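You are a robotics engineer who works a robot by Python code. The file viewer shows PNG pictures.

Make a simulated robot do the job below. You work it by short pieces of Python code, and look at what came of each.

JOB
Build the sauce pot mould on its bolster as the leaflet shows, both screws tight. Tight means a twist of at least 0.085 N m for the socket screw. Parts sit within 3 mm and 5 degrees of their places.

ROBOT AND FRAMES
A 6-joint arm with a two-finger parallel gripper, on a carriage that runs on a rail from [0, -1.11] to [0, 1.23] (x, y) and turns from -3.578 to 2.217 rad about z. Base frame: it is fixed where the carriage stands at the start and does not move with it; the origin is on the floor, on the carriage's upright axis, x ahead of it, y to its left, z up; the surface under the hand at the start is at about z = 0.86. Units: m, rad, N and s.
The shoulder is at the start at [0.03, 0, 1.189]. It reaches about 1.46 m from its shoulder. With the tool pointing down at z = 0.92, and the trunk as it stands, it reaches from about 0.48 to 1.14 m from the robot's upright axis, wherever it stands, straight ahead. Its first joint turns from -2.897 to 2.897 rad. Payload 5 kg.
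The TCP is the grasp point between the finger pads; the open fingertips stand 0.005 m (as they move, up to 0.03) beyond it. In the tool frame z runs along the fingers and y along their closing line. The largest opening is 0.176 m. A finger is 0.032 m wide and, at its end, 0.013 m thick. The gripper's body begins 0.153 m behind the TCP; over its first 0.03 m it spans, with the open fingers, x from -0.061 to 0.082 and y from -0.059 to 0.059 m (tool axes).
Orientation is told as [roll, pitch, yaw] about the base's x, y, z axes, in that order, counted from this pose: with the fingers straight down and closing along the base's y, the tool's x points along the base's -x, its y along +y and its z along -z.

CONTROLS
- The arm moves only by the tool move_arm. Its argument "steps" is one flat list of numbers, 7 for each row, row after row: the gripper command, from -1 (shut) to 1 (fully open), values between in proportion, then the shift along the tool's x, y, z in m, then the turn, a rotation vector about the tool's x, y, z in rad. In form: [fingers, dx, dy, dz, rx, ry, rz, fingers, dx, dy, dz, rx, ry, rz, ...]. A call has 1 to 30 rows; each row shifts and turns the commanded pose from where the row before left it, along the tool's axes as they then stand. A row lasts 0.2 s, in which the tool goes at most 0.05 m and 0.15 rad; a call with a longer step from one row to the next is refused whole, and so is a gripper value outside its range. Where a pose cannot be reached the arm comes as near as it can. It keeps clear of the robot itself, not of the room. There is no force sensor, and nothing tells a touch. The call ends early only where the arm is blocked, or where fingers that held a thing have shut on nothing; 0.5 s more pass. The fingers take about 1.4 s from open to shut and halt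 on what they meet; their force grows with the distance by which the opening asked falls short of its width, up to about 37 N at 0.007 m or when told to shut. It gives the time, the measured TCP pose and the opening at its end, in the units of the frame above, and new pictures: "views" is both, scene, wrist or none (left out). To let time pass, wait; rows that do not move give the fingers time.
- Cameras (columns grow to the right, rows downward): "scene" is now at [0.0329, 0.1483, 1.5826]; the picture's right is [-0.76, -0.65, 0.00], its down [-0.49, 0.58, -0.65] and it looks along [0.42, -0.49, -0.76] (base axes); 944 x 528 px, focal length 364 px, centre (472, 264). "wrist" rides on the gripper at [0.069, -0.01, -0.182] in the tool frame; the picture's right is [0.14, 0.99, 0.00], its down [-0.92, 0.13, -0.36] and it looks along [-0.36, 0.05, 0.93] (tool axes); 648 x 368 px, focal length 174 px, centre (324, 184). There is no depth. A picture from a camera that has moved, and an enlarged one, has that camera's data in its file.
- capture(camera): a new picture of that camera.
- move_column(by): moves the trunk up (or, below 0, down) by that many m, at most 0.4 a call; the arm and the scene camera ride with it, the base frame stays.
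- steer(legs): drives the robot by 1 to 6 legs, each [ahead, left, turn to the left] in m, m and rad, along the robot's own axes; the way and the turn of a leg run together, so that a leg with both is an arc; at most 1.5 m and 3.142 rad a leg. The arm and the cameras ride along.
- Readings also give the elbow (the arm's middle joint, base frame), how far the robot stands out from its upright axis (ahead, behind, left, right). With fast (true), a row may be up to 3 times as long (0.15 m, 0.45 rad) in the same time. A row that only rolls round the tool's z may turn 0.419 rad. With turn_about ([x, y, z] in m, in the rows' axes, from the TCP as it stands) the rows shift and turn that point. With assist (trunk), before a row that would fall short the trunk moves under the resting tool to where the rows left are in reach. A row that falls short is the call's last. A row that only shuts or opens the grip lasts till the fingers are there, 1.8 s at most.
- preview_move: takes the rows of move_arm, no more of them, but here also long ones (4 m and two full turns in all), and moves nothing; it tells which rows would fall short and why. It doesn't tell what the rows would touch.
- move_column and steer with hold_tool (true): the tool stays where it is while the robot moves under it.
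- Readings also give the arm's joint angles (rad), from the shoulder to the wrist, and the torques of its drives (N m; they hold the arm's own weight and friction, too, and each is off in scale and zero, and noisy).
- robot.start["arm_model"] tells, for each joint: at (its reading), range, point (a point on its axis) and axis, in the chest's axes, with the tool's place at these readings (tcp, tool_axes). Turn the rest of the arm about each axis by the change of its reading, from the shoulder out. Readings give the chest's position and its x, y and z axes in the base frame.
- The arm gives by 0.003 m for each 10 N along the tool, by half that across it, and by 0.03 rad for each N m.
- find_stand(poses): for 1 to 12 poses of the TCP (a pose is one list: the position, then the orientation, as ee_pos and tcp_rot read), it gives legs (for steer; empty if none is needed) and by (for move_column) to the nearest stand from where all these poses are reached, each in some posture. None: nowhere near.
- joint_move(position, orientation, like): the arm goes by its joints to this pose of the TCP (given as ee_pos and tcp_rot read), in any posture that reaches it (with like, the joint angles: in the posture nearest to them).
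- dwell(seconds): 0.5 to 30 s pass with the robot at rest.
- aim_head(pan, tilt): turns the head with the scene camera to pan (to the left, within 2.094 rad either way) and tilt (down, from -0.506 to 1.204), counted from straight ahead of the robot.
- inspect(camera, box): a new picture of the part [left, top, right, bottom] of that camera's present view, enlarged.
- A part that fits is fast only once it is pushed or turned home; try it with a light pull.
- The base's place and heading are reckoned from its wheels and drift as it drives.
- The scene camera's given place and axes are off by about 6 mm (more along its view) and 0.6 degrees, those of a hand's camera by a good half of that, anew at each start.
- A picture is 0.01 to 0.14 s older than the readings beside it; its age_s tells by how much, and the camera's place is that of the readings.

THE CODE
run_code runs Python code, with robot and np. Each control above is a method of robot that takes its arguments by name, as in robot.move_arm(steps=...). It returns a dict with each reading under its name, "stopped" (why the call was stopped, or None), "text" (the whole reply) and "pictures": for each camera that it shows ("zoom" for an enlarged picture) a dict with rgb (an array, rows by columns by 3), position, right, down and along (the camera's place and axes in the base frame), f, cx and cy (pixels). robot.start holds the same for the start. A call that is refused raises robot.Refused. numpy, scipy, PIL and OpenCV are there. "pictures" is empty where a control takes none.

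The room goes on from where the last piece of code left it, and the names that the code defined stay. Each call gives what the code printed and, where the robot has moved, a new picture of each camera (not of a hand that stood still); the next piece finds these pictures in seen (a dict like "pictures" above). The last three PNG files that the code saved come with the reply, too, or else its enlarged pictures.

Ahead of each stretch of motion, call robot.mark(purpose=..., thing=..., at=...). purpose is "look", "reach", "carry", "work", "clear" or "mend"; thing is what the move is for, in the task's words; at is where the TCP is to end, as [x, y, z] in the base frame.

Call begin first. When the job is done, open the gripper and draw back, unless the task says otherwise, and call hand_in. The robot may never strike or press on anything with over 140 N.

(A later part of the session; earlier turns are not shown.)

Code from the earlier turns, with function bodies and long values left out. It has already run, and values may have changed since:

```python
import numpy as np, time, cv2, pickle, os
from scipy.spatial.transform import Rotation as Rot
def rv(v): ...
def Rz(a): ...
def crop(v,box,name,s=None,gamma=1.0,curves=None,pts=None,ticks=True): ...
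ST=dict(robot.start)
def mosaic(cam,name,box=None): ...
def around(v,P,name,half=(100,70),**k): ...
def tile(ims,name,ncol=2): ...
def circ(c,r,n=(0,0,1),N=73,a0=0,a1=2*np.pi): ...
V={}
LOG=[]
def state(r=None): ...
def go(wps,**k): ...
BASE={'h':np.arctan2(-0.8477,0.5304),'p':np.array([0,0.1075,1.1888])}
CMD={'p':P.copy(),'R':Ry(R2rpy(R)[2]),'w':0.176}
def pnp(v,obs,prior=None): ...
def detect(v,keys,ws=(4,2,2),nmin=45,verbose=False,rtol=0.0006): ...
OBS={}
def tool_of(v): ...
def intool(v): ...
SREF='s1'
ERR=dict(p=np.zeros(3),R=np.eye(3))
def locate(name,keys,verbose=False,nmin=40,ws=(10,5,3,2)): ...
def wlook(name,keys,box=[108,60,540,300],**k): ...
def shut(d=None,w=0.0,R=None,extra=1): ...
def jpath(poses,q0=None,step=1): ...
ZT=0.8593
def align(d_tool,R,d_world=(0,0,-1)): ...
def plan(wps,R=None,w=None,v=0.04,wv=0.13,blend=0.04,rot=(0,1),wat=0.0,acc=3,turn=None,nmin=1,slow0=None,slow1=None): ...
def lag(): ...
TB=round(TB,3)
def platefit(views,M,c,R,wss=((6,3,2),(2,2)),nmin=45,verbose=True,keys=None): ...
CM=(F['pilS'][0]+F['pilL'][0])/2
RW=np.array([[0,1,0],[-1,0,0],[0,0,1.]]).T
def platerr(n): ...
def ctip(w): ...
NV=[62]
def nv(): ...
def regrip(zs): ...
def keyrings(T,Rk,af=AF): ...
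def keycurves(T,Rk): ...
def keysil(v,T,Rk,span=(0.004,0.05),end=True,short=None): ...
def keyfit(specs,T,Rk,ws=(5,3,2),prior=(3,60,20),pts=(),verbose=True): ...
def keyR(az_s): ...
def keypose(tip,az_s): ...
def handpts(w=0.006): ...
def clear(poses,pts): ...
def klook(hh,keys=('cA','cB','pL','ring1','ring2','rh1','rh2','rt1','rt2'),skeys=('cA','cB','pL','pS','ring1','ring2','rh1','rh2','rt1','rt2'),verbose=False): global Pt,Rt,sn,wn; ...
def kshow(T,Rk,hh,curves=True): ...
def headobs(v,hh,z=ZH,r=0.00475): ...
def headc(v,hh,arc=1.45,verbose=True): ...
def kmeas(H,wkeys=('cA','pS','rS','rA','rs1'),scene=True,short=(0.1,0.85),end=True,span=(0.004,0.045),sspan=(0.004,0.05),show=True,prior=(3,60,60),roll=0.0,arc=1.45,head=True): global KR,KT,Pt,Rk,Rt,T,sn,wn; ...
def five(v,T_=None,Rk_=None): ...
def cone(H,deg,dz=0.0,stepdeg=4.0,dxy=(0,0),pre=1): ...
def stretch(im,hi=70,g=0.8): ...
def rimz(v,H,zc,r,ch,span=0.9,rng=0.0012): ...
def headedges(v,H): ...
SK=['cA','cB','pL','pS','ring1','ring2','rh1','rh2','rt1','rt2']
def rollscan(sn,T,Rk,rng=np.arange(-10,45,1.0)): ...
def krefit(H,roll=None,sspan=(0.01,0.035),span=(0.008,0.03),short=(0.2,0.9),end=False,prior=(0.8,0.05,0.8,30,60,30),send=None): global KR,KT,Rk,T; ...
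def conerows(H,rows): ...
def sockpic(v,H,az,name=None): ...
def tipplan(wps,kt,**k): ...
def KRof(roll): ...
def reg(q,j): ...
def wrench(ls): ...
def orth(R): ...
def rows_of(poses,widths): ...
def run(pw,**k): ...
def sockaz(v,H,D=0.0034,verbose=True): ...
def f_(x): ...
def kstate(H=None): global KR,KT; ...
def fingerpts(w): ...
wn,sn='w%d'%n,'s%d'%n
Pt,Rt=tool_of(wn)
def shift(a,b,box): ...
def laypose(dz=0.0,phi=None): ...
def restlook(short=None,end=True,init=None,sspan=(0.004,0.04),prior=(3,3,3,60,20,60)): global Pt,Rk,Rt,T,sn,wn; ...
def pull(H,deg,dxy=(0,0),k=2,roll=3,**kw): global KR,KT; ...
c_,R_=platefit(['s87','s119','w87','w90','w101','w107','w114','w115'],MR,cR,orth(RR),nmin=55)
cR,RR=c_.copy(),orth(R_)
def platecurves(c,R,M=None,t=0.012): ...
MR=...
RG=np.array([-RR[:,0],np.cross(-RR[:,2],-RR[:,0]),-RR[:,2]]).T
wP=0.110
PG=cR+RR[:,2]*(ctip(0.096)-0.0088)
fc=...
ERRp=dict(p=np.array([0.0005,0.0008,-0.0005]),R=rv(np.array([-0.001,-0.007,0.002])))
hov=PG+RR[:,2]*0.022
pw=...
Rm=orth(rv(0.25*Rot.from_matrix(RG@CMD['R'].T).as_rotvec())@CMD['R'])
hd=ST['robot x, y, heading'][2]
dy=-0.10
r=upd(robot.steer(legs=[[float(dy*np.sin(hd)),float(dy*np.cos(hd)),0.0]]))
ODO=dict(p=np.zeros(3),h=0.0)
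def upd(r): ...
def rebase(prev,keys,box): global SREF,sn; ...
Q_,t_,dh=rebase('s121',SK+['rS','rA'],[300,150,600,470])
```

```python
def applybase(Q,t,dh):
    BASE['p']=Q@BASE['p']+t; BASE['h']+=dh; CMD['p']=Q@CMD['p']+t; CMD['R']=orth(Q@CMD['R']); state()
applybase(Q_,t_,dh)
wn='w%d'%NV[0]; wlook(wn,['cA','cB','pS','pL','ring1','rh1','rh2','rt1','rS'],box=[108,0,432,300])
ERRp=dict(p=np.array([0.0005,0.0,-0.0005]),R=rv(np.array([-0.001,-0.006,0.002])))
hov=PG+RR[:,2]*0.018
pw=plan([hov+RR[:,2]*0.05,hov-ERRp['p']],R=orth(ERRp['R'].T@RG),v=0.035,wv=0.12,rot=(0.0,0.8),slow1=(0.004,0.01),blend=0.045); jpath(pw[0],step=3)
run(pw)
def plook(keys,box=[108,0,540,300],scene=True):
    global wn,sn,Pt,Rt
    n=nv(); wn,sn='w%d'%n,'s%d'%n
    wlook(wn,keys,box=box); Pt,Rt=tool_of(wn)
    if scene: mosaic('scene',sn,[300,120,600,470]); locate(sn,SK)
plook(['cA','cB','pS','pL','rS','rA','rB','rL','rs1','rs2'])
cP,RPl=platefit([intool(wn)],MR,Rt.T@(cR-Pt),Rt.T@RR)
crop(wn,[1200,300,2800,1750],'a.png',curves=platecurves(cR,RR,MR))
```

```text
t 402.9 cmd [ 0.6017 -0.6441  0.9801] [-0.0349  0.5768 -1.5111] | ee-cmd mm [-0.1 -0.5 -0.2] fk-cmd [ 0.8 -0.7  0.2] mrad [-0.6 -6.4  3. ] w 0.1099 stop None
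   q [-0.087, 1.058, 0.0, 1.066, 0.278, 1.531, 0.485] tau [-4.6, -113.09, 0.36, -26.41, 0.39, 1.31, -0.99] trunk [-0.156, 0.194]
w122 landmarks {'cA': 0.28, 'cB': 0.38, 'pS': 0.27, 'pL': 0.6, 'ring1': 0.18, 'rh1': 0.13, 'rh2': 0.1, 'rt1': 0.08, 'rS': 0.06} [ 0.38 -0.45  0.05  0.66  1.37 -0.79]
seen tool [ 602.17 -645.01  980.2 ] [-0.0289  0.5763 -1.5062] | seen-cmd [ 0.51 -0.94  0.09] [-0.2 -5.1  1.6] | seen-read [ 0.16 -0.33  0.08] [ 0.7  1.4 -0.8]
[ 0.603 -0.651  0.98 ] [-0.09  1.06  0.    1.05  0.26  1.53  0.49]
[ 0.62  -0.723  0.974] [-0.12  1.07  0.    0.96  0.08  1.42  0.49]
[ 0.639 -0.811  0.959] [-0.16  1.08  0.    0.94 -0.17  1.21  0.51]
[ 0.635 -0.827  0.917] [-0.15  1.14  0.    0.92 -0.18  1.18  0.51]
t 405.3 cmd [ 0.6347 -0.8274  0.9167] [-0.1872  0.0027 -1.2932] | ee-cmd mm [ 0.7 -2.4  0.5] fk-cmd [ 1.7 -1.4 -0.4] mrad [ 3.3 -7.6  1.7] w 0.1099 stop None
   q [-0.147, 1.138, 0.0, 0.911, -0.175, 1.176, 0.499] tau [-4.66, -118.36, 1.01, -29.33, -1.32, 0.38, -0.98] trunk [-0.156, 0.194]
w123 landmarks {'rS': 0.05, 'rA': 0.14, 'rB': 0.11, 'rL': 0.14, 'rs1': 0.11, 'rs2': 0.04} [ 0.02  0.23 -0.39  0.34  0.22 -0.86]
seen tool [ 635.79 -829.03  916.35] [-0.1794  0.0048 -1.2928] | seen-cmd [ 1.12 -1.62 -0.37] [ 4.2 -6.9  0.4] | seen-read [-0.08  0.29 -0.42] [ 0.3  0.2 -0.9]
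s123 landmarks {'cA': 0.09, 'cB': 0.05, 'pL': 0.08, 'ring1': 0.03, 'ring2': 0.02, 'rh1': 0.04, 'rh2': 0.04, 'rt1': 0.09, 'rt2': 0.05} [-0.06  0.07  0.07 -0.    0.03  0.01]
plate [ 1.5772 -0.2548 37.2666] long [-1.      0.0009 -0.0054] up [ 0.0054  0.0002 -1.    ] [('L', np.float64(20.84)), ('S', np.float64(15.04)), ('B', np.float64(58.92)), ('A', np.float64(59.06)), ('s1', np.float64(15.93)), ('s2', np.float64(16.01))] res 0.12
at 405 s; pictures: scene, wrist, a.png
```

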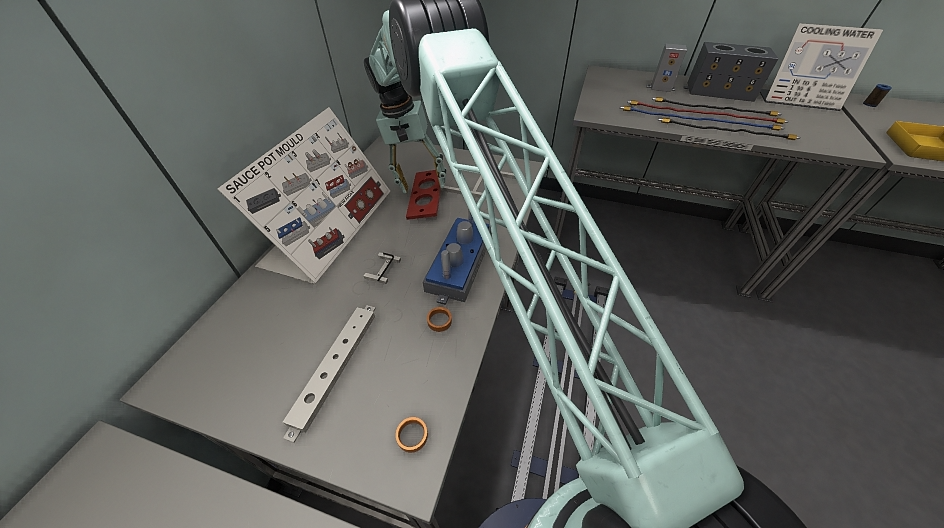

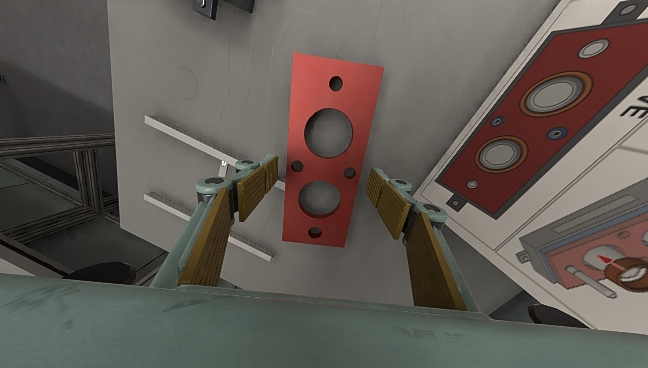

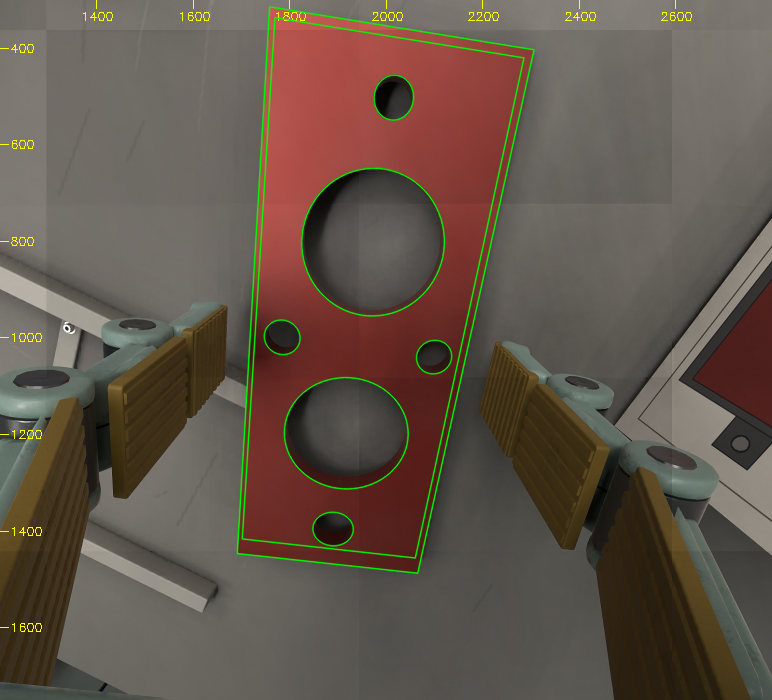

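```python
go([CMD['p']+Rt@np.array([0.0022,-0.0002,0.0180])],v=0.007,acc=2)
plook(['rS','rA','rB','rL','rs1','rs2'],box=[216,60,432,300],scene=False)
cP,RPl=platefit([intool(wn)],MR,Rt.T@(cR-Pt),Rt.T@RR)
low=(Pt+fingerpts(0.096)[:8]@Rt.T)[:,2].min()-ZT; print('lowest finger point when shut, mm above table',low*1e3)
if low>0.0001 and abs(cP[1])<0.002:
    shut(extra=2)
    wn='w%d'%nv(); mosaic('wrist',wn,[216,60,432,300]); cP,RPl=platefit([intool(wn)],MR,cP,RPl)
crop(intool(wn),[1300,360,2590,1750],'a.png',curves=platecurves(cP,RPl,MR))
```

```text
t 406.7 cmd [ 0.6308 -0.8261  0.8991] [-0.1872  0.0027 -1.2932] | ee-cmd mm [ 1.6 -2.  -0.8] fk-cmd [ 1.3 -1.1 -0.5] mrad [ 2.7 -7.5  1. ] w 0.1099 stop None
   q [-0.145, 1.145, 0.0, 0.935, -0.178, 1.145, 0.504] tau [-4.31, -117.72, 0.49, -28.6, -1.13, 0.33, -1.01] trunk [-0.156, 0.194]
w124 landmarks {'rS': 0.06, 'rA': 0.13, 'rB': 0.13, 'rL': 0.12, 'rs1': 0.09, 'rs2': 0.04} [-0.02  0.22  0.66 -0.17  0.04 -0.47]
seen tool [ 632.16 -827.47  899.11] [-0.1796  0.0024 -1.2923] | seen-cmd [ 1.4  -1.33  0.06] [ 1.9 -7.4  0.9] | seen-read [-0.06  0.19  0.67] [-0.2  0.  -0.5]
plate [-0.7857 -0.3177 19.7465] long [-1.      0.0009 -0.0027] up [ 0.0027  0.0015 -1.    ] [('L', np.float64(20.85)), ('S', np.float64(15.05)), ('B', np.float64(58.93)), ('A', np.float64(59.06)), ('s1', np.float64(15.93)), ('s2', np.float64(15.99))] res 0.11
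lowest finger point when shut, mm above table 1.3959186554056702
t 407.8 cmd [ 0.6308 -0.8261  0.8991] [-0.1872  0.0027 -1.2932] | ee-cmd mm [ 1.3 -1.8 -1. ] fk-cmd [ 0.2 -0.7 -1.2] mrad [ 2.8 -5.   0. ] w 0.095 stop None
   q [-0.145, 1.145, 0.0, 0.937, -0.18, 1.145, 0.506] tau [-3.66, -119.1, 0.36, -28.55, -1.1, -0.42, -1.08] trunk [-0.156, 0.194]
plate [-0.842  -0.2073 19.5591] long [-1.      0.0006 -0.0027] up [ 0.0027 -0.0003 -1.    ] [('L', np.float64(20.85)), ('S', np.float64(15.04)), ('B', np.float64(58.92)), ('A', np.float64(59.05)), ('s1', np.float64(15.93)), ('s2', np.float64(15.96))] res 0.14
at 408 s; pictures: scene, wrist, a.png
```

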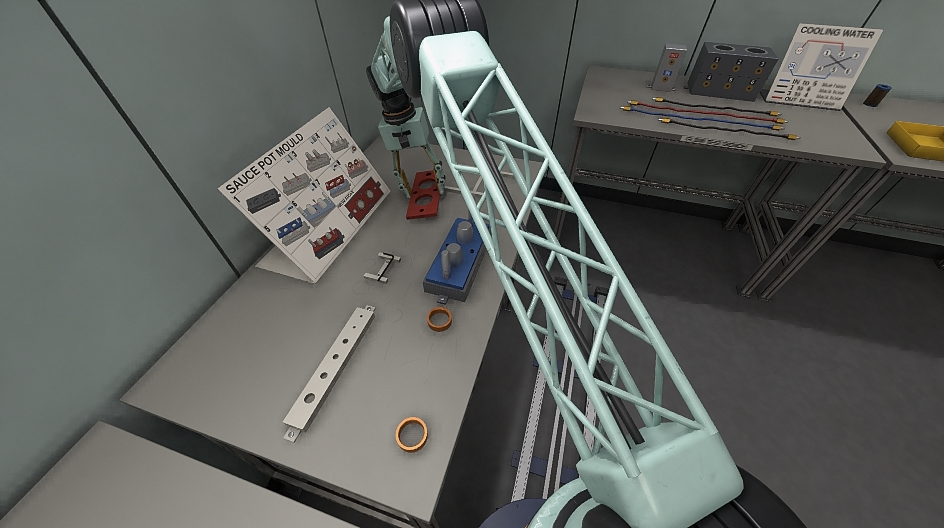

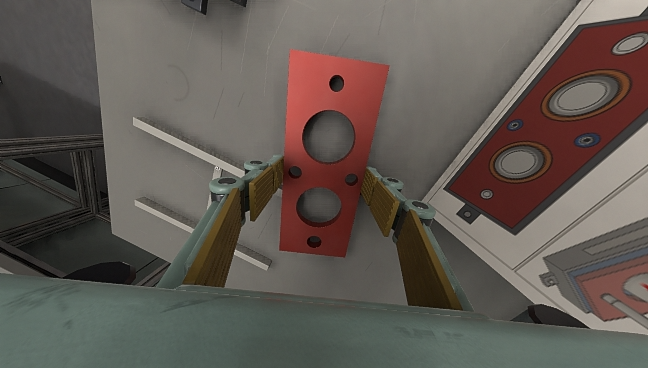

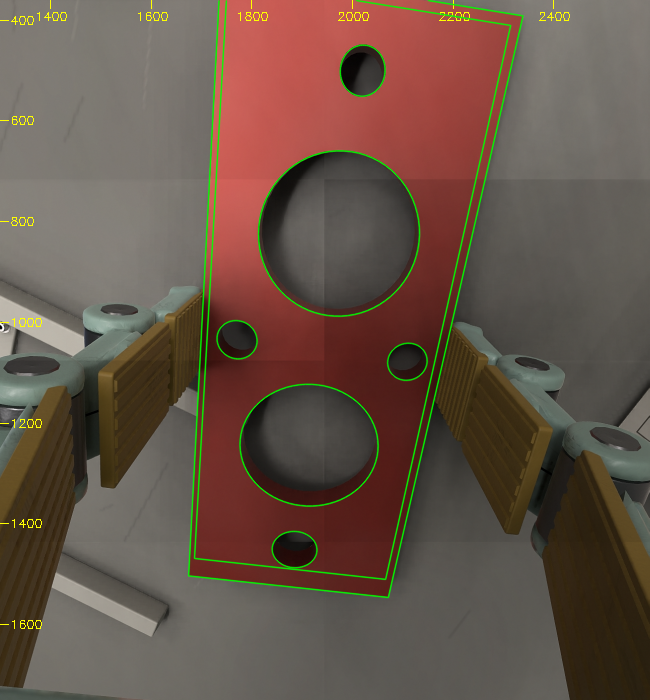

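```python
print(RW,TB); TB=0.012; TIP=cP-RPl[:,2]*TB
Rfin=orth(RW@RPl.T); Pfin=np.array([CM[0],CM[1],0.9113])-Rfin@TIP
robot.mark(purpose='carry',thing='red plate',at=[float(x) for x in Pfin])
Rlev=orth(ERR['R'].T@align(-RPl[:,2],Rt))
go([CMD['p']+[0,0,0.035]],R=Rlev,v=0.007,wv=0.05,rot=(0.3,1.0),slow0=(0.008,0.004),acc=2)
wn='w%d'%nv(); mosaic('wrist',wn,[216,30,432,270]); cP,RPl=platefit([intool(wn)],MR,cP,RPl)
crop(intool(wn),[1300,200,2590,1620],'a.png',curves=platecurves(cP,RPl,MR))
```

```text
[[ 0. -1.  0.]
 [ 1.  0.  0.]
 [ 0.  0.  1.]] 0.012
t 410.5 cmd [ 0.6308 -0.8261  0.9341] [-0.008   0.003  -1.2927] | ee-cmd mm [0.1 0.1 0.7] fk-cmd [ 0.1 -0.9 -1.4] mrad [-3.5 -0.9  2.9] w 0.095 stop None
   q [-0.094, 1.065, 0.0, 1.035, -0.009, 1.044, 0.375] tau [-4.18, -121.52, 0.96, -32.05, -0.73, 0.13, -1.0] trunk [-0.156, 0.194]
plate [-0.8625 -0.1953 19.5344] long [-1.      0.0008 -0.002 ] up [ 0.002   0.0019 -1.    ] [('L', np.float64(20.88)), ('S', np.float64(15.12)), ('B', np.float64(58.91)), ('A', np.float64(59.05)), ('s1', np.float64(15.85)), ('s2', np.float64(15.89))] res 0.31
at 411 s; pictures: scene, wrist, a.png
```

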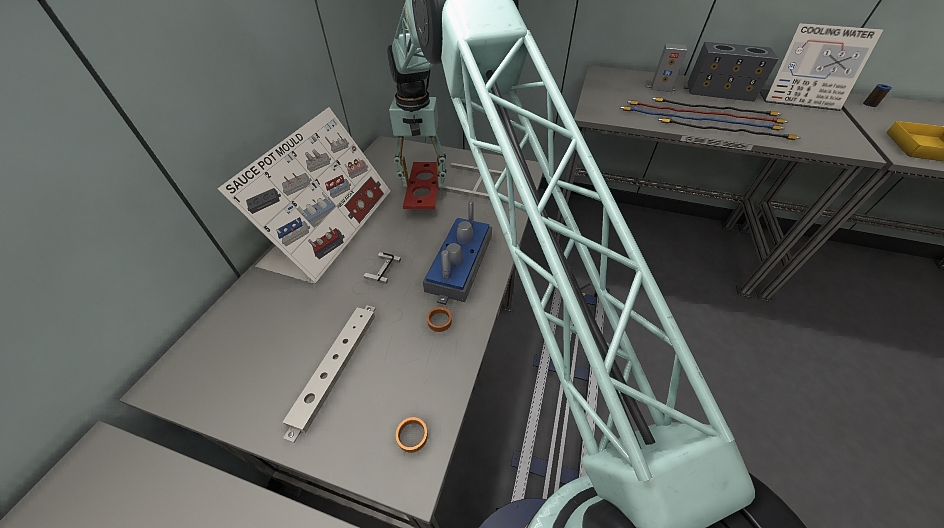

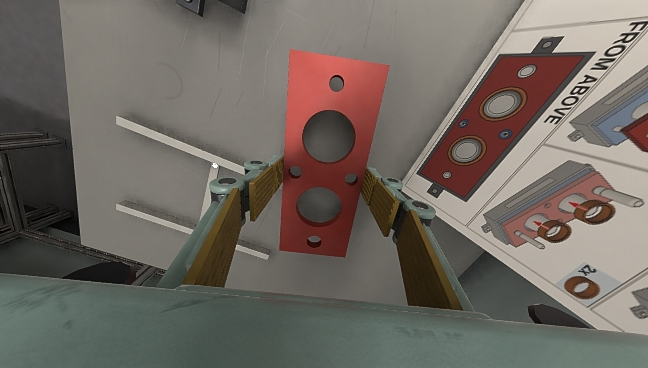

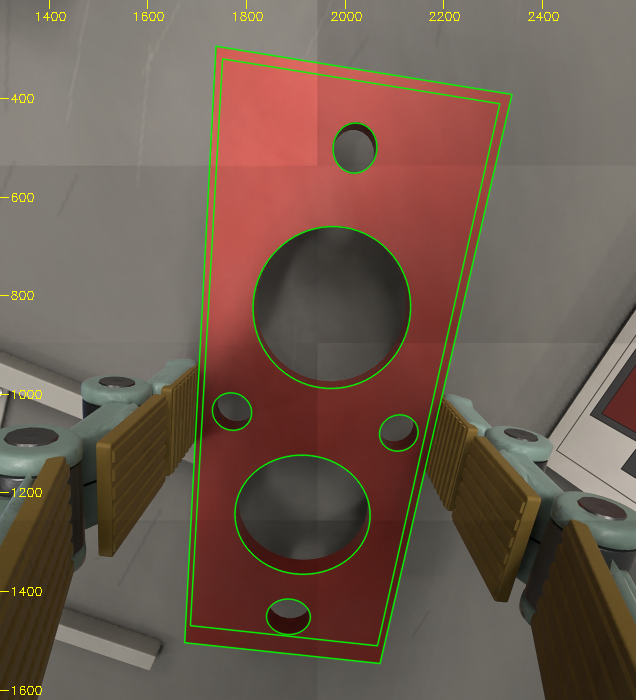

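```python
mosaic('wrist',wn,[432,0,648,330]); crop(wn,[3000,1050,3888,1900],'b.png',s=1.0,ticks=False); crop(wn,[2480,150,3650,1300],'c.png',s=0.8,ticks=False)
TIP=cP-RPl[:,2]*TB; RPl=orth(RPl)
ERRb=dict(p=np.array([0.0005,-0.0003,-0.0008]),R=rv(np.array([-0.002,-0.005,0.002])))
Rfin=orth(RW@RPl.T); Ph=np.array([CM[0],CM[1],1.0005])-Rfin@TIP
pw=plan([[0.60,-0.80,1.055],np.r_[Ph[:2],1.057]-ERRb['p'],Ph-ERRb['p']],R=orth(ERRb['R'].T@Rfin),v=0.025,wv=0.125,rot=(0.03,0.9),slow1=(0.008,0.006),blend=[0.06,0.018])
pp=np.array([TIP+RPl@[x,y,0] for x in np.linspace(-0.12,0.12,13) for y in (-0.048,0,0.048)])
print(len(pw[0])); jpath(pw[0],step=4); print(np.round(clear(pw[0],pp),3)[::2])
```

```text
29
[ 0.63  -0.825  0.939] [-0.09  1.06  0.    1.04 -0.01  1.05  0.38]
[ 0.613 -0.811  1.004] [-0.09  0.97  0.    1.1  -0.01  1.08 -0.01]
[ 0.587 -0.783  1.048] [-0.09  0.87  0.    1.21 -0.01  1.06 -0.52]
[ 0.554 -0.742  1.056] [-0.08  0.79  0.    1.38 -0.01  0.98 -1.02]
[ 0.521 -0.701  1.056] [-0.08  0.71  0.    1.54 -0.01  0.89 -1.52]
[ 0.485 -0.657  1.057] [-0.08  0.64  0.    1.69 -0.01  0.81 -2.02]
[ 0.436 -0.596  1.058] [-0.07  0.55  0.    1.88 -0.01  0.71 -2.5 ]
[ 0.424 -0.581  1.033] [-0.07  0.56  0.    1.94 -0.01  0.64 -2.5 ]
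[[0.262 0.126 0.206 0.14  0.067 0.047]
 [0.258 0.109 0.199 0.128 0.077 0.078]
 [0.245 0.095 0.194 0.125 0.086 0.113]
 [0.225 0.089 0.174 0.116 0.098 0.139]
 [0.212 0.069 0.162 0.097 0.115 0.156]
 [0.209 0.044 0.158 0.089 0.135 0.163]
 [0.215 0.037 0.164 0.091 0.152 0.164]
 [0.208 0.04  0.159 0.091 0.161 0.164]
 [0.18  0.036 0.14  0.083 0.178 0.165]
 [0.136 0.032 0.109 0.073 0.203 0.165]
 [0.082 0.031 0.079 0.067 0.234 0.166]
 [0.036 0.035 0.068 0.068 0.274 0.166]
 [0.032 0.032 0.068 0.068 0.32  0.166]
 [0.016 0.015 0.051 0.051 0.323 0.15 ]
 [0.007 0.007 0.043 0.043 0.318 0.142]]
at 411 s; pictures: b.png, c.png
```

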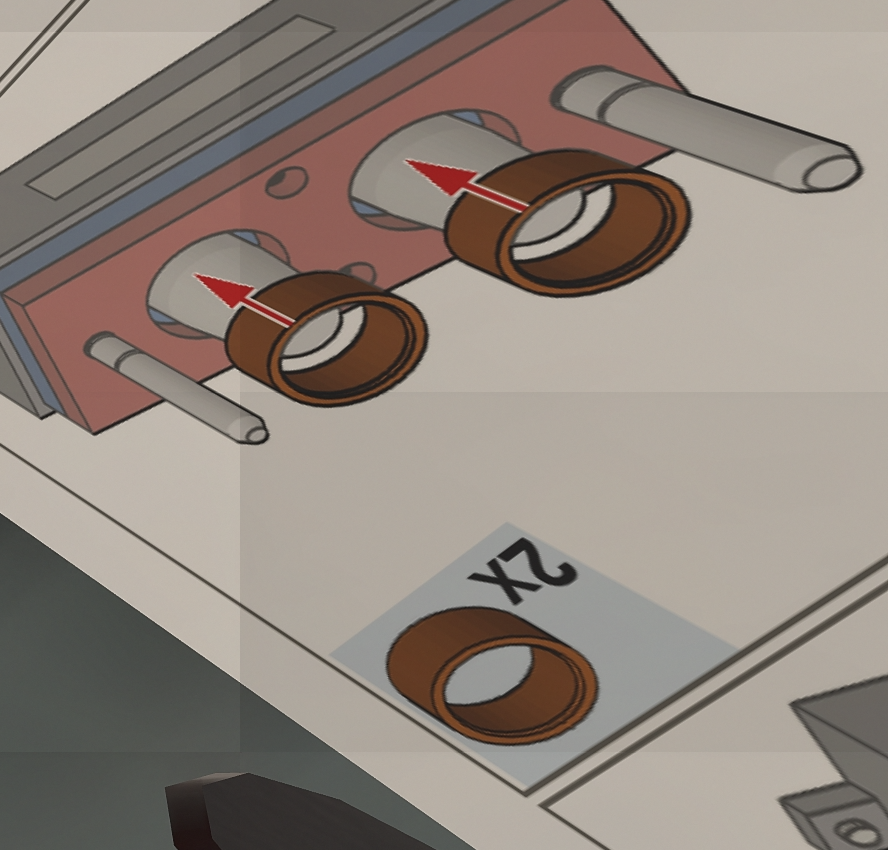

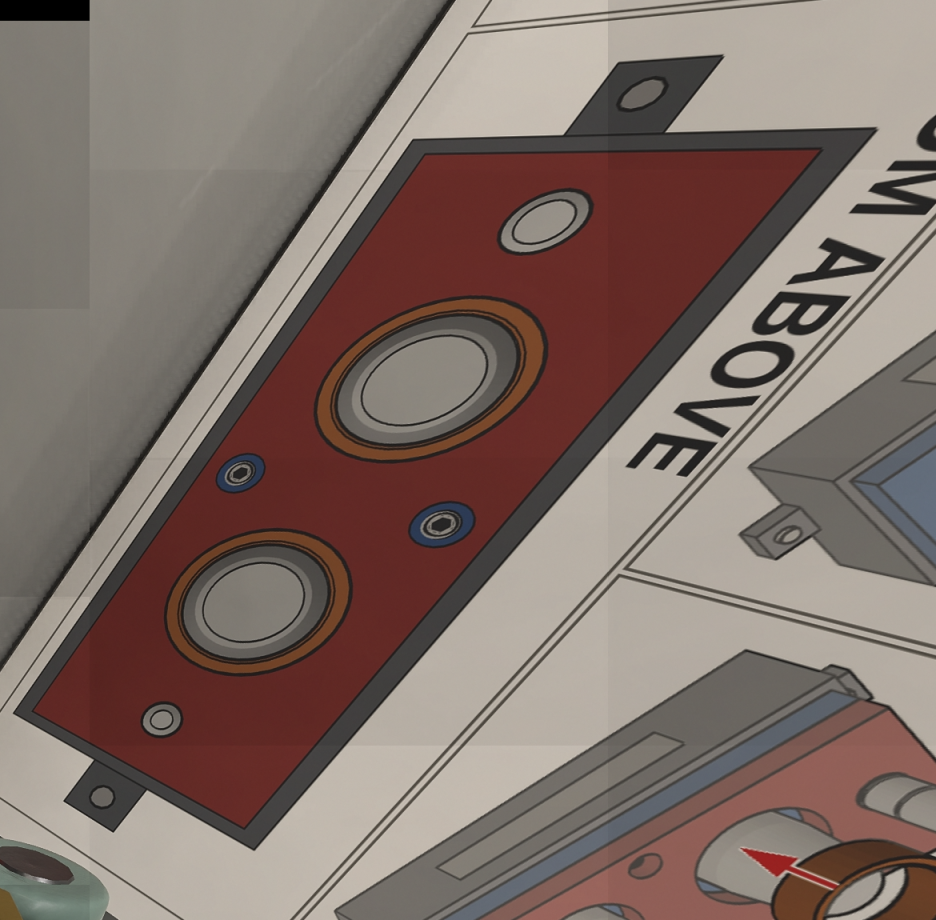

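```python
run(pw)
PKEYS=['cA','cB','pS','pL','ring1','ring2','rh1','rh2','rt1','rt2']
plook(PKEYS,box=[108,0,540,300]); cP,RPl=platefit([intool(wn)],MR,cP,RPl); RPl=orth(RPl); TIP=cP-RPl[:,2]*TB
e,Rt=platerr(wn)
c_,R_=platefit([sn,wn],MR,Pt+Rt@cP,Rt@RPl); print('both views: centre',(c_-R_[:,2]*TB-CM)*1e3,'rot',Rot.from_matrix(R_@RW.T).as_rotvec()*1e3)
tile([crop(wn,[1500,200,2450,1620],None,s=0.6),around(sn,CM+[0,0,0.08],None,half=(260,260),s=1.6,gamma=0.8)],'a.png')
```

```text
t 416.7 cmd [ 0.424  -0.581   1.0328] [ 0.0069 -0.      1.568 ] | ee-cmd mm [ 1.  -1.4 -0.8] fk-cmd [ 0.6 -0.7 -1. ] mrad [ 3.4 -6.  -2. ] w 0.095 stop None
   q [-0.068, 0.559, 0.0, 1.944, 0.002, 0.642, -2.513] tau [-3.75, -83.89, 0.89, -25.2, -0.55, 0.06, -1.01] trunk [-0.156, 0.194]
w127 landmarks {'cA': 0.07, 'cB': 0.07, 'pS': 0.03, 'rh1': 0.03, 'rh2': 0.03, 'rt1': 0.07, 'rt2': 0.02} [-0.66 -0.48  0.21 -0.54  0.61 -0.27]
seen tool [ 424.06 -582.62 1032.12] [ 0.0019 -0.0034  1.5658] | seen-cmd [ 0.03 -1.61 -0.71] [ 3.3 -5.1 -2.3] | seen-read [-0.75 -0.57  0.18] [-0.5  0.6 -0.3]
s127 landmarks {'ring1': 0.03, 'ring2': 0.01, 'rh1': 0.01, 'rh2': 0.05, 'rt1': 0.09, 'rt2': 0.06} [ 0.01  0.    0.   -0.    0.    0.04]
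plate [-0.9109 -0.1823 19.6238] long [-1.      0.0008 -0.0027] up [ 0.0027  0.0002 -1.    ] [('L', np.float64(20.96)), ('S', np.float64(15.14)), ('B', np.float64(59.06)), ('A', np.float64(59.16)), ('s1', np.float64(16.05)), ('s2', np.float64(16.1))] res 0.12
plate-centre [ -0.5   -1.09 101.19] rot mrad [ 6.1  1.6 -4.2] L [-0.02 -1.    6.79] S [-0.9  -1.03  5.6 ]
plate [ 424.2034 -581.6052 1012.3597] long [0.0043 1.     0.0066] up [ 0.001  -0.0066  1.    ] [('L', np.float64(20.78)), ('S', np.float64(14.75)), ('B', np.float64(58.79)), ('A', np.float64(58.86)), ('s1', np.float64(15.78)), ('s2', np.float64(15.77)), ('L', np.float64(20.97)), ('S', np.float64(15.16)), ('B', np.float64(59.09)), ('A', np.float64(59.21)), ('s1', np.float64(16.07)), ('s2', np.float64(16.1))] res 0.49
both views: centre [ -0.5034  -1.0453 101.0499] rot [ 6.6091  1.0563 -4.2496]
at 417 s; pictures: scene, wrist, a.png
```

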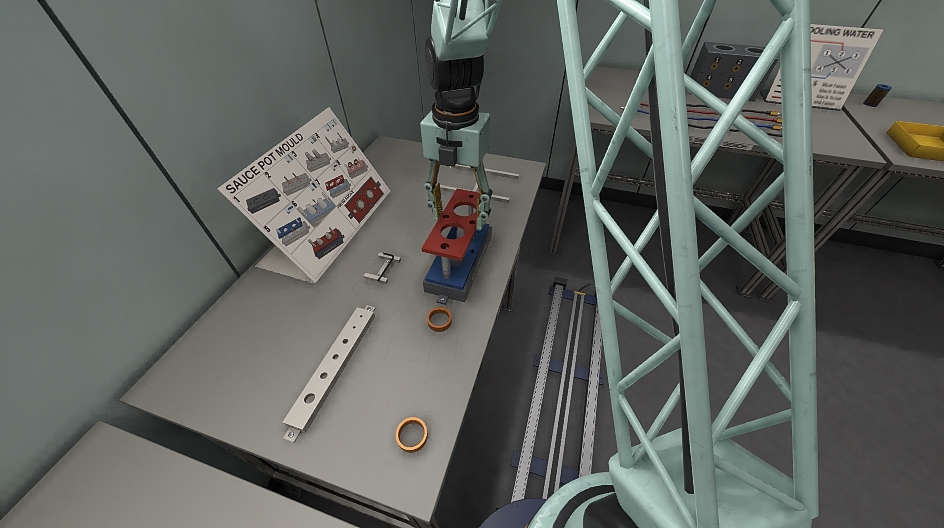

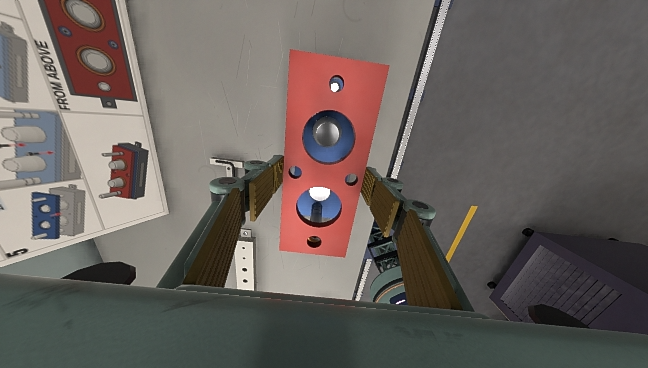

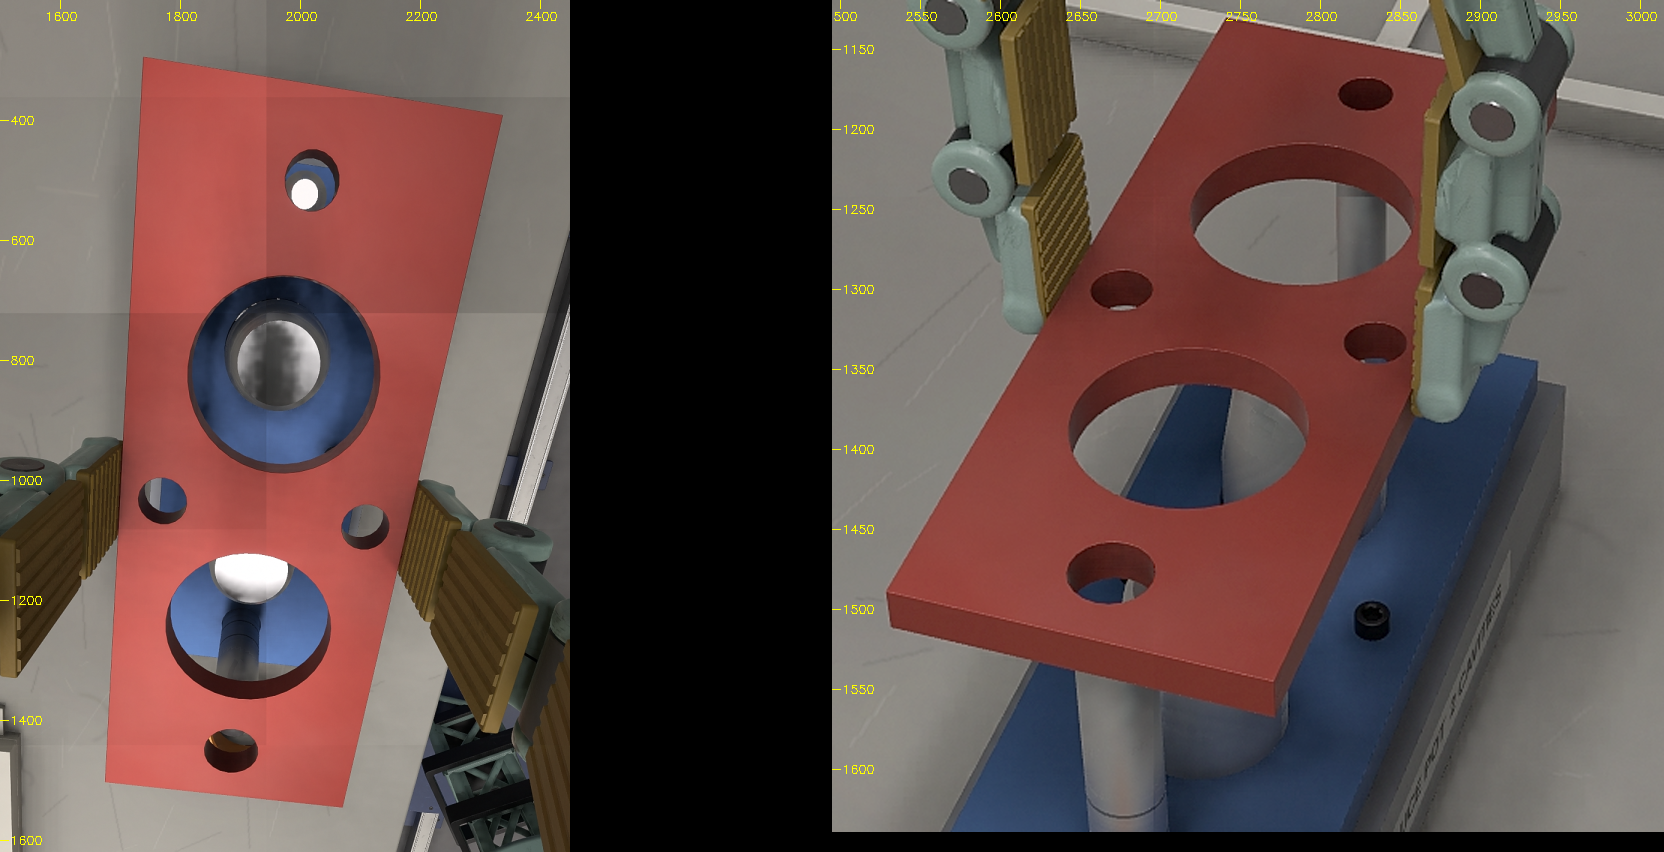

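```python
def pstep(z,v,gain=0.8,**k):
    global cP,RPl,TIP,e,Rt
    p=CMD['p']-np.r_[e[:2],0]*1e-3*gain; dz=z-e[2]*1e-3
    go([p+[0,0,-0.003],p+[0,0,dz]],v=v,acc=2,blend=0.002,**k)
    plook(PKEYS,box=[108,0,540,300]); cP,RPl=platefit([intool(wn)],MR,cP,RPl); RPl=orth(RPl); TIP=cP-RPl[:,2]*TB
    e,Rt=platerr(wn)
    tile([crop(wn,[1500,200,2450,1620],None,s=0.6),around(sn,CM+[0,0,0.06],None,half=(260,260),s=1.6,gamma=0.8)],'a.png')
pstep(0.0885,0.004)
```

```text
t 418.2 cmd [ 0.4244 -0.5801  1.0201] [ 0.0069 -0.      1.568 ] | ee-cmd mm [ 0.9 -0.7 -0.6] fk-cmd [ 0.7  0.  -0.2] mrad [ 3.4 -5.9 -1. ] w 0.095 stop None
   q [-0.07, 0.572, 0.0, 1.953, 0.002, 0.62, -2.512] tau [-4.27, -83.05, 1.14, -24.73, -0.62, 0.07, -1.0] trunk [-0.156, 0.194]
w128 landmarks {'cA': 0.06, 'cB': 0.34, 'pS': 0.2, 'pL': 1.55, 'rh1': 0.12, 'rh2': 0.08, 'rt1': 0.16, 'rt2': 0.14} [-0.51 -0.77 -0.02 -1.17 -1.17 -0.18]
seen tool [ 424.95 -581.43 1019.64] [ 0.0001 -0.0027  1.5665] | seen-cmd [ 0.51 -1.29 -0.51] [ 2.7 -6.8 -1.5] | seen-read [-0.29 -0.98 -0.11] [-1.2 -1.2 -0.2]
s128 landmarks {'pL': 1.23, 'pS': 0.19, 'ring1': 0.13, 'ring2': 0.13, 'rh1': 0.1, 'rh2': 0.06, 'rt1': 0.15, 'rt2': 0.01} [-0.08 -0.   -0.06  0.06 -0.11 -0.09]
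plate [-0.9095 -0.1855 19.5875] long [-1.      0.0008 -0.0023] up [ 0.0023 -0.0004 -1.    ] [('L', np.float64(20.95)), ('S', np.float64(15.07)), ('B', np.float64(59.05)), ('A', np.float64(59.14)), ('s1', np.float64(16.02)), ('s2', np.float64(16.1))] res 0.16
plate-centre [ 0.44  0.08 88.74] rot mrad [ 5.   0.6 -3.5] L [ 0.85  0.17 -5.77] S [ 0.11  0.14 -6.75]
at 418 s; pictures: scene, wrist, a.png
```

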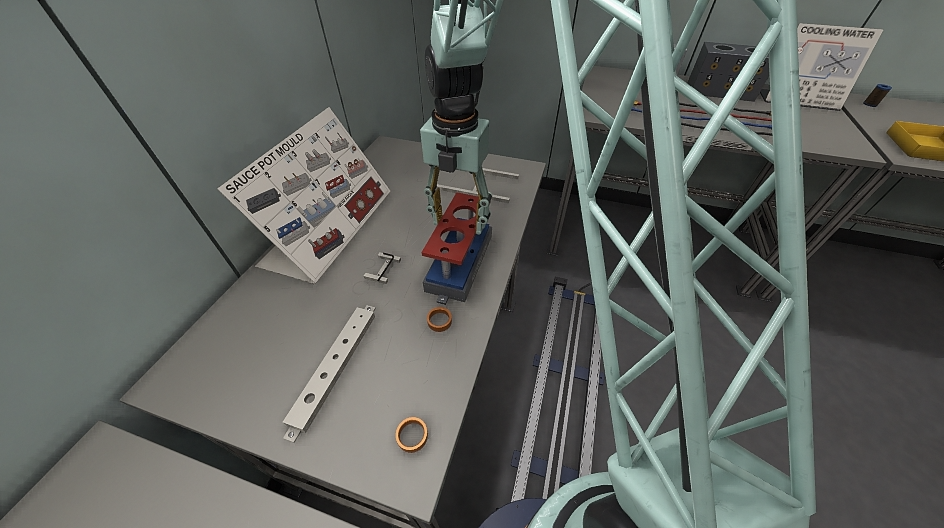

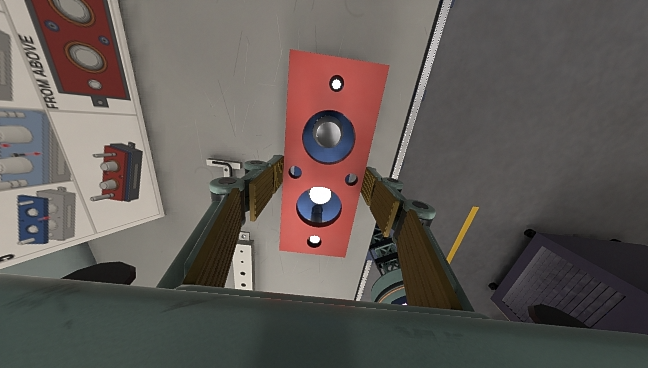

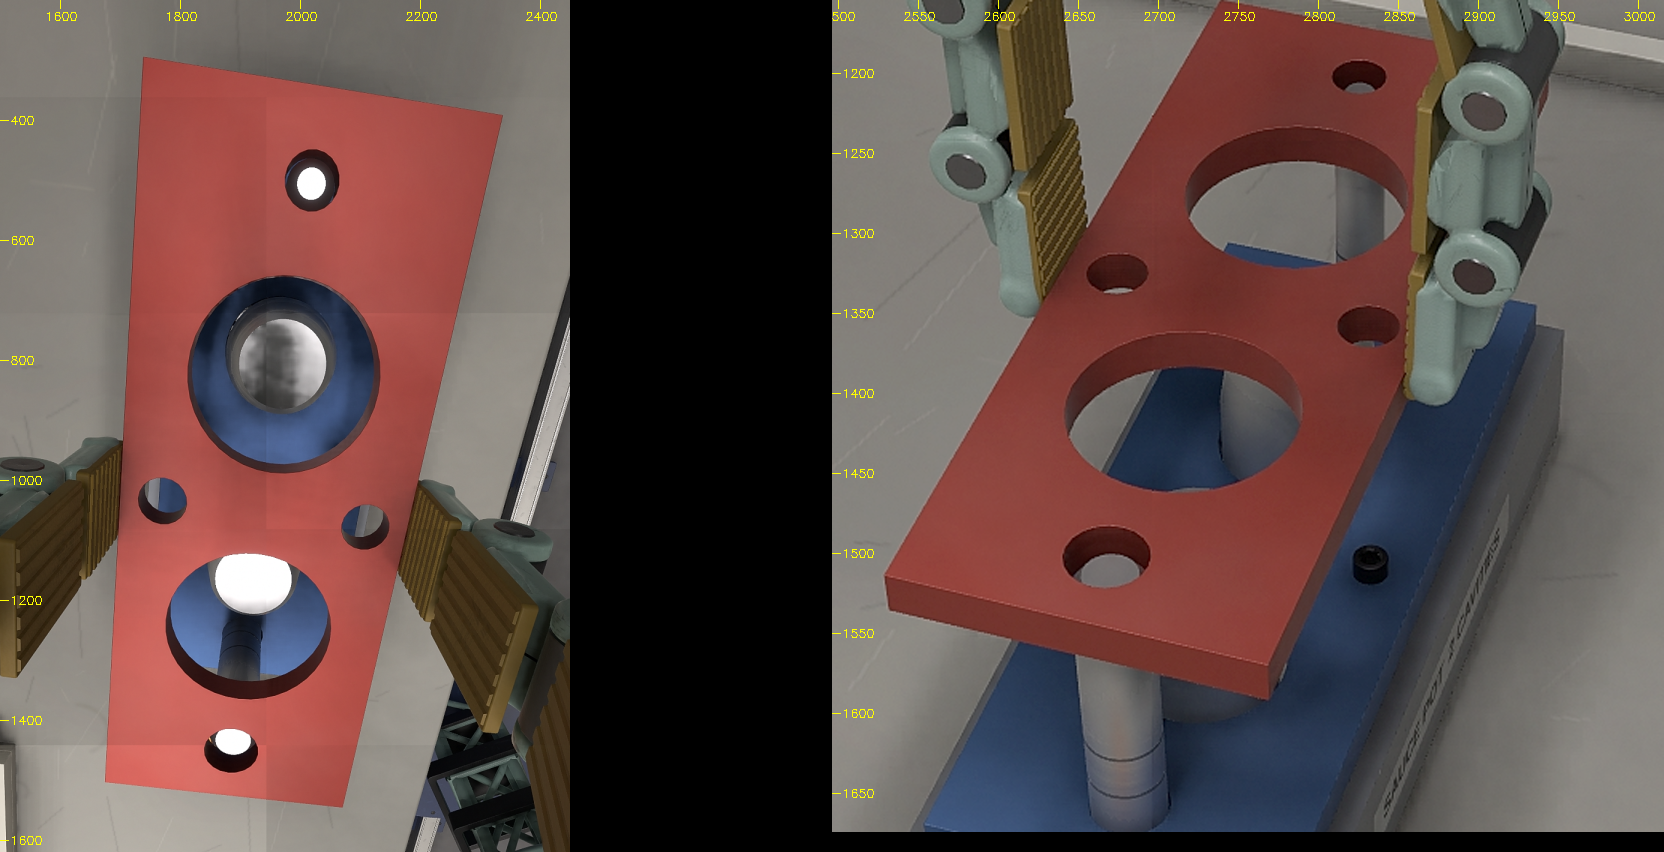

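```python
pstep(0.060,0.005,gain=0.6)
```

```text
t 420.1 cmd [ 0.4242 -0.5802  0.9914] [ 0.0069 -0.      1.568 ] | ee-cmd mm [ 0.9 -0.5 -0.6] fk-cmd [ 1.4 -0.6 -0.1] mrad [ 1.7 -7.  -1.1] w 0.095 stop None
   q [-0.07, 0.607, 0.0, 1.967, 0.002, 0.569, -2.512] tau [-4.38, -84.03, 0.38, -23.19, -0.67, 0.07, -0.94] trunk [-0.156, 0.194]
w129 landmarks {'cA': 0.11, 'cB': 0.26, 'pS': 0.28, 'pL': 0.41, 'rh1': 0.18, 'rh2': 0.1, 'rt1': 0.05} [-0.76 -0.76  0.01  0.65  0.99 -0.8 ]
seen tool [ 424.48 -581.36  991.13] [ 0.0015 -0.0034  1.5659] | seen-cmd [ 0.3  -1.18 -0.27] [ 3.3 -5.4 -2.2] | seen-read [-0.88 -0.64  0.06] [ 0.7  1.  -0.8]
s129 landmarks {'cA': 0.04, 'cB': 0.05, 'pL': 0.06, 'pS': 0.17, 'ring1': 0.06, 'ring2': 0.09, 'rh1': 0.08, 'rh2': 0.09, 'rt1': 0.08, 'rt2': 0.07} [ 0.02  0.09  0.03  0.01  0.02 -0.  ]
plate [-0.908  -0.1788 19.6257] long [-1.      0.0006 -0.0028] up [ 0.0028  0.0013 -1.    ] [('B', np.float64(59.03)), ('A', np.float64(59.08)), ('s1', np.float64(16.05)), ('s2', np.float64(16.06))] res 0.1
plate-centre [-0.07  0.17 60.2 ] rot mrad [ 6.2  0.2 -4.3] L [  0.42   0.26 -34.19] S [ -0.47   0.23 -35.41]
at 420 s; pictures: scene, wrist, a.png
```

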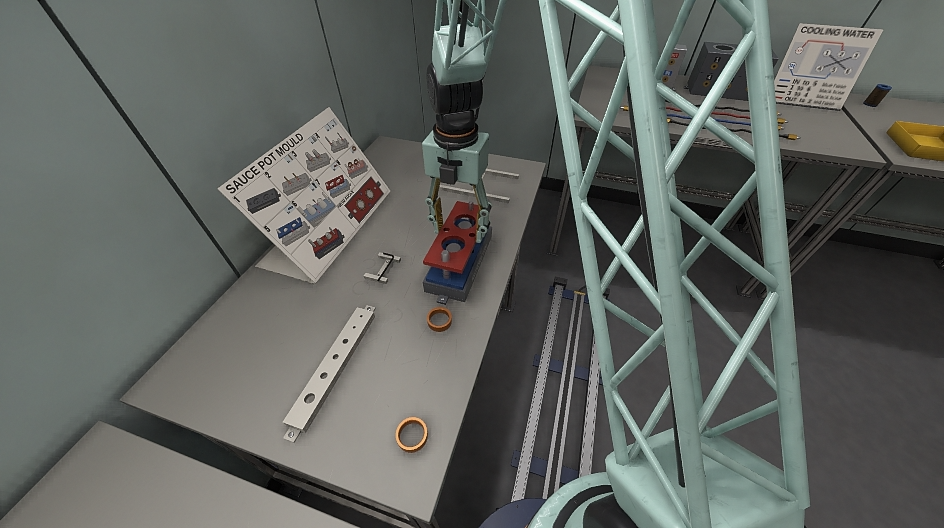

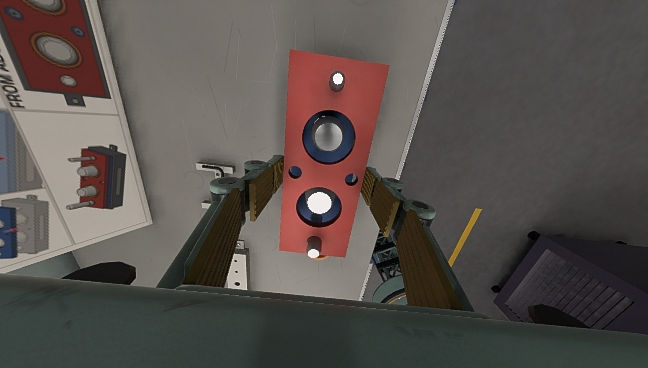

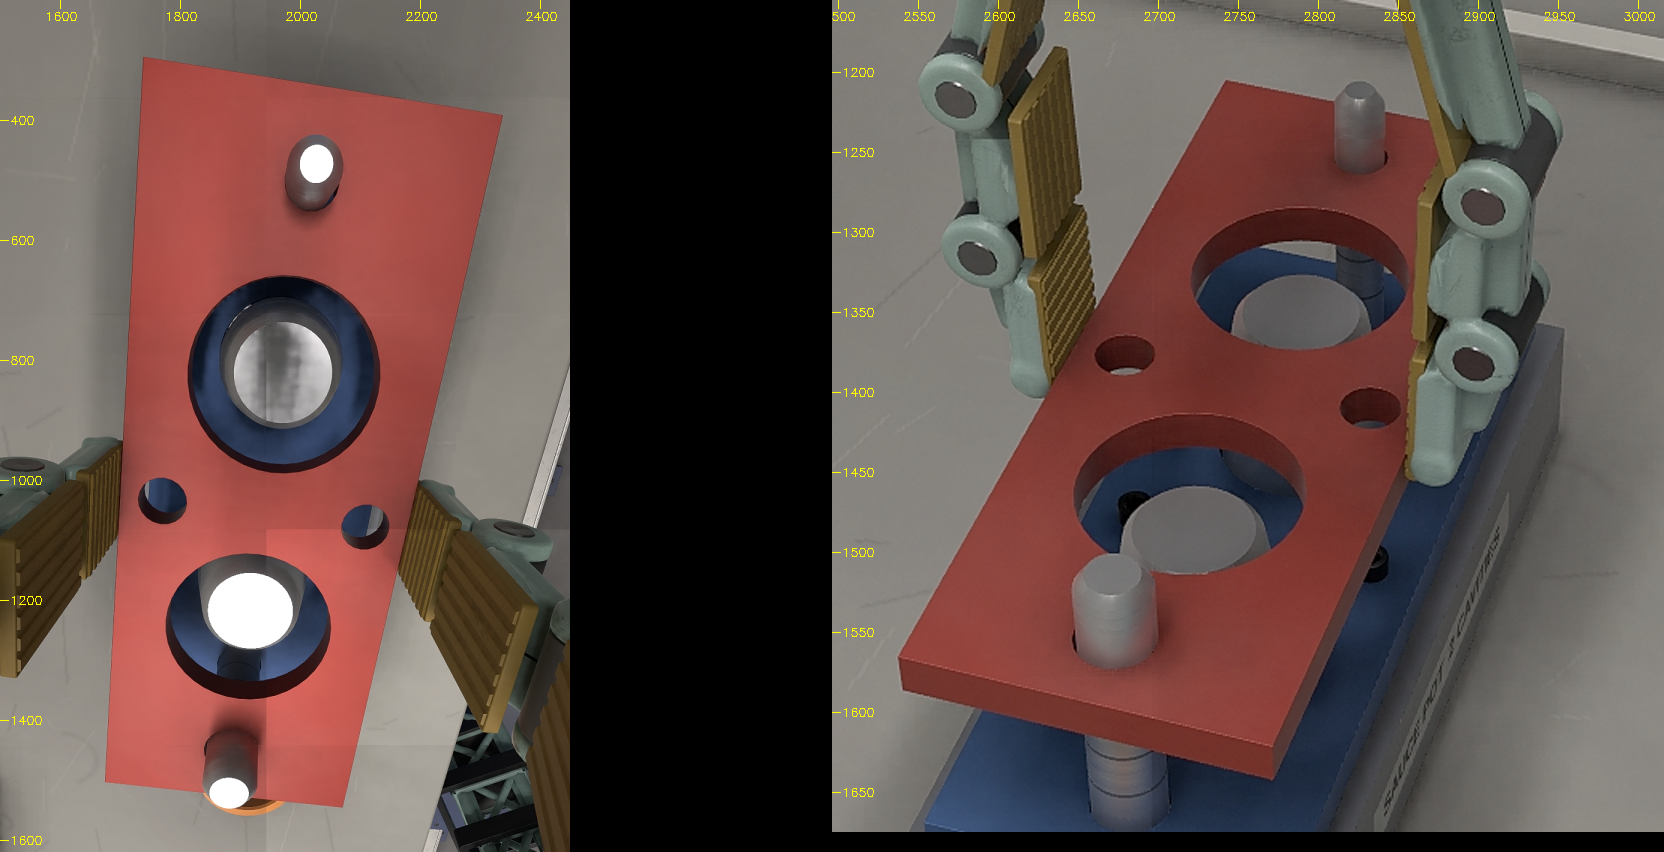

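```python
pstep(0.0095,0.009,gain=0.6,slow1=(0.008,0.003),turn=[-0.002,0,0.003]); print(lag())
```

```text
t 422.3 cmd [ 0.4242 -0.5803  0.9407] [0.0069 0.002  1.571 ] | ee-cmd mm [1.3 1.  1.6] fk-cmd [1.  0.6 1.5] mrad [-1.5 -6.7 -4.9] w 0.095 stop None
   q [-0.072, 0.668, 0.0, 1.991, -0.005, 0.48, -2.503] tau [-3.69, -79.63, 0.59, -19.07, 0.6, -0.11, -1.3] trunk [-0.156, 0.194]
w130 landmarks {'cA': 0.68, 'cB': 0.43, 'pS': 0.28, 'pL': 0.99, 'ring1': 0.2} [-0.91 -1.57  0.72 -0.04 -0.22  0.43]
seen tool [ 424.43 -581.07  942.97] [-0.      0.004   1.5668] | seen-cmd [ 0.22 -0.79  2.26] [-2.  -7.  -4.2] | seen-read [-0.9  -1.58  0.71] [-0.  -0.2  0.4]
s130 landmarks {'cA': 0.07, 'cB': 0.04, 'pL': 0.27, 'ring1': 0.07, 'ring2': 0.07, 'rh1': 0.1, 'rh2': 0.06, 'rt1': 0.1, 'rt2': 0.04} [-0.08  0.1   0.1   0.05  0.01 -0.  ]
plate [-0.8823 -0.1833 19.5674] long [-1.      0.0007 -0.0053] up [ 0.0053  0.0005 -1.    ] [('B', np.float64(59.05)), ('A', np.float64(59.07)), ('s1', np.float64(15.99)), ('s2', np.float64(16.02))] res 0.03
plate-centre [-0.07  0.23 12.09] rot mrad [ 1.3 -0.5 -3.3] L [  0.32   0.32 -82.79] S [ -0.37   0.29 -83.04]
[ 0.8997  1.581  -0.7137]
at 422 s; pictures: scene, wrist, a.png
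```

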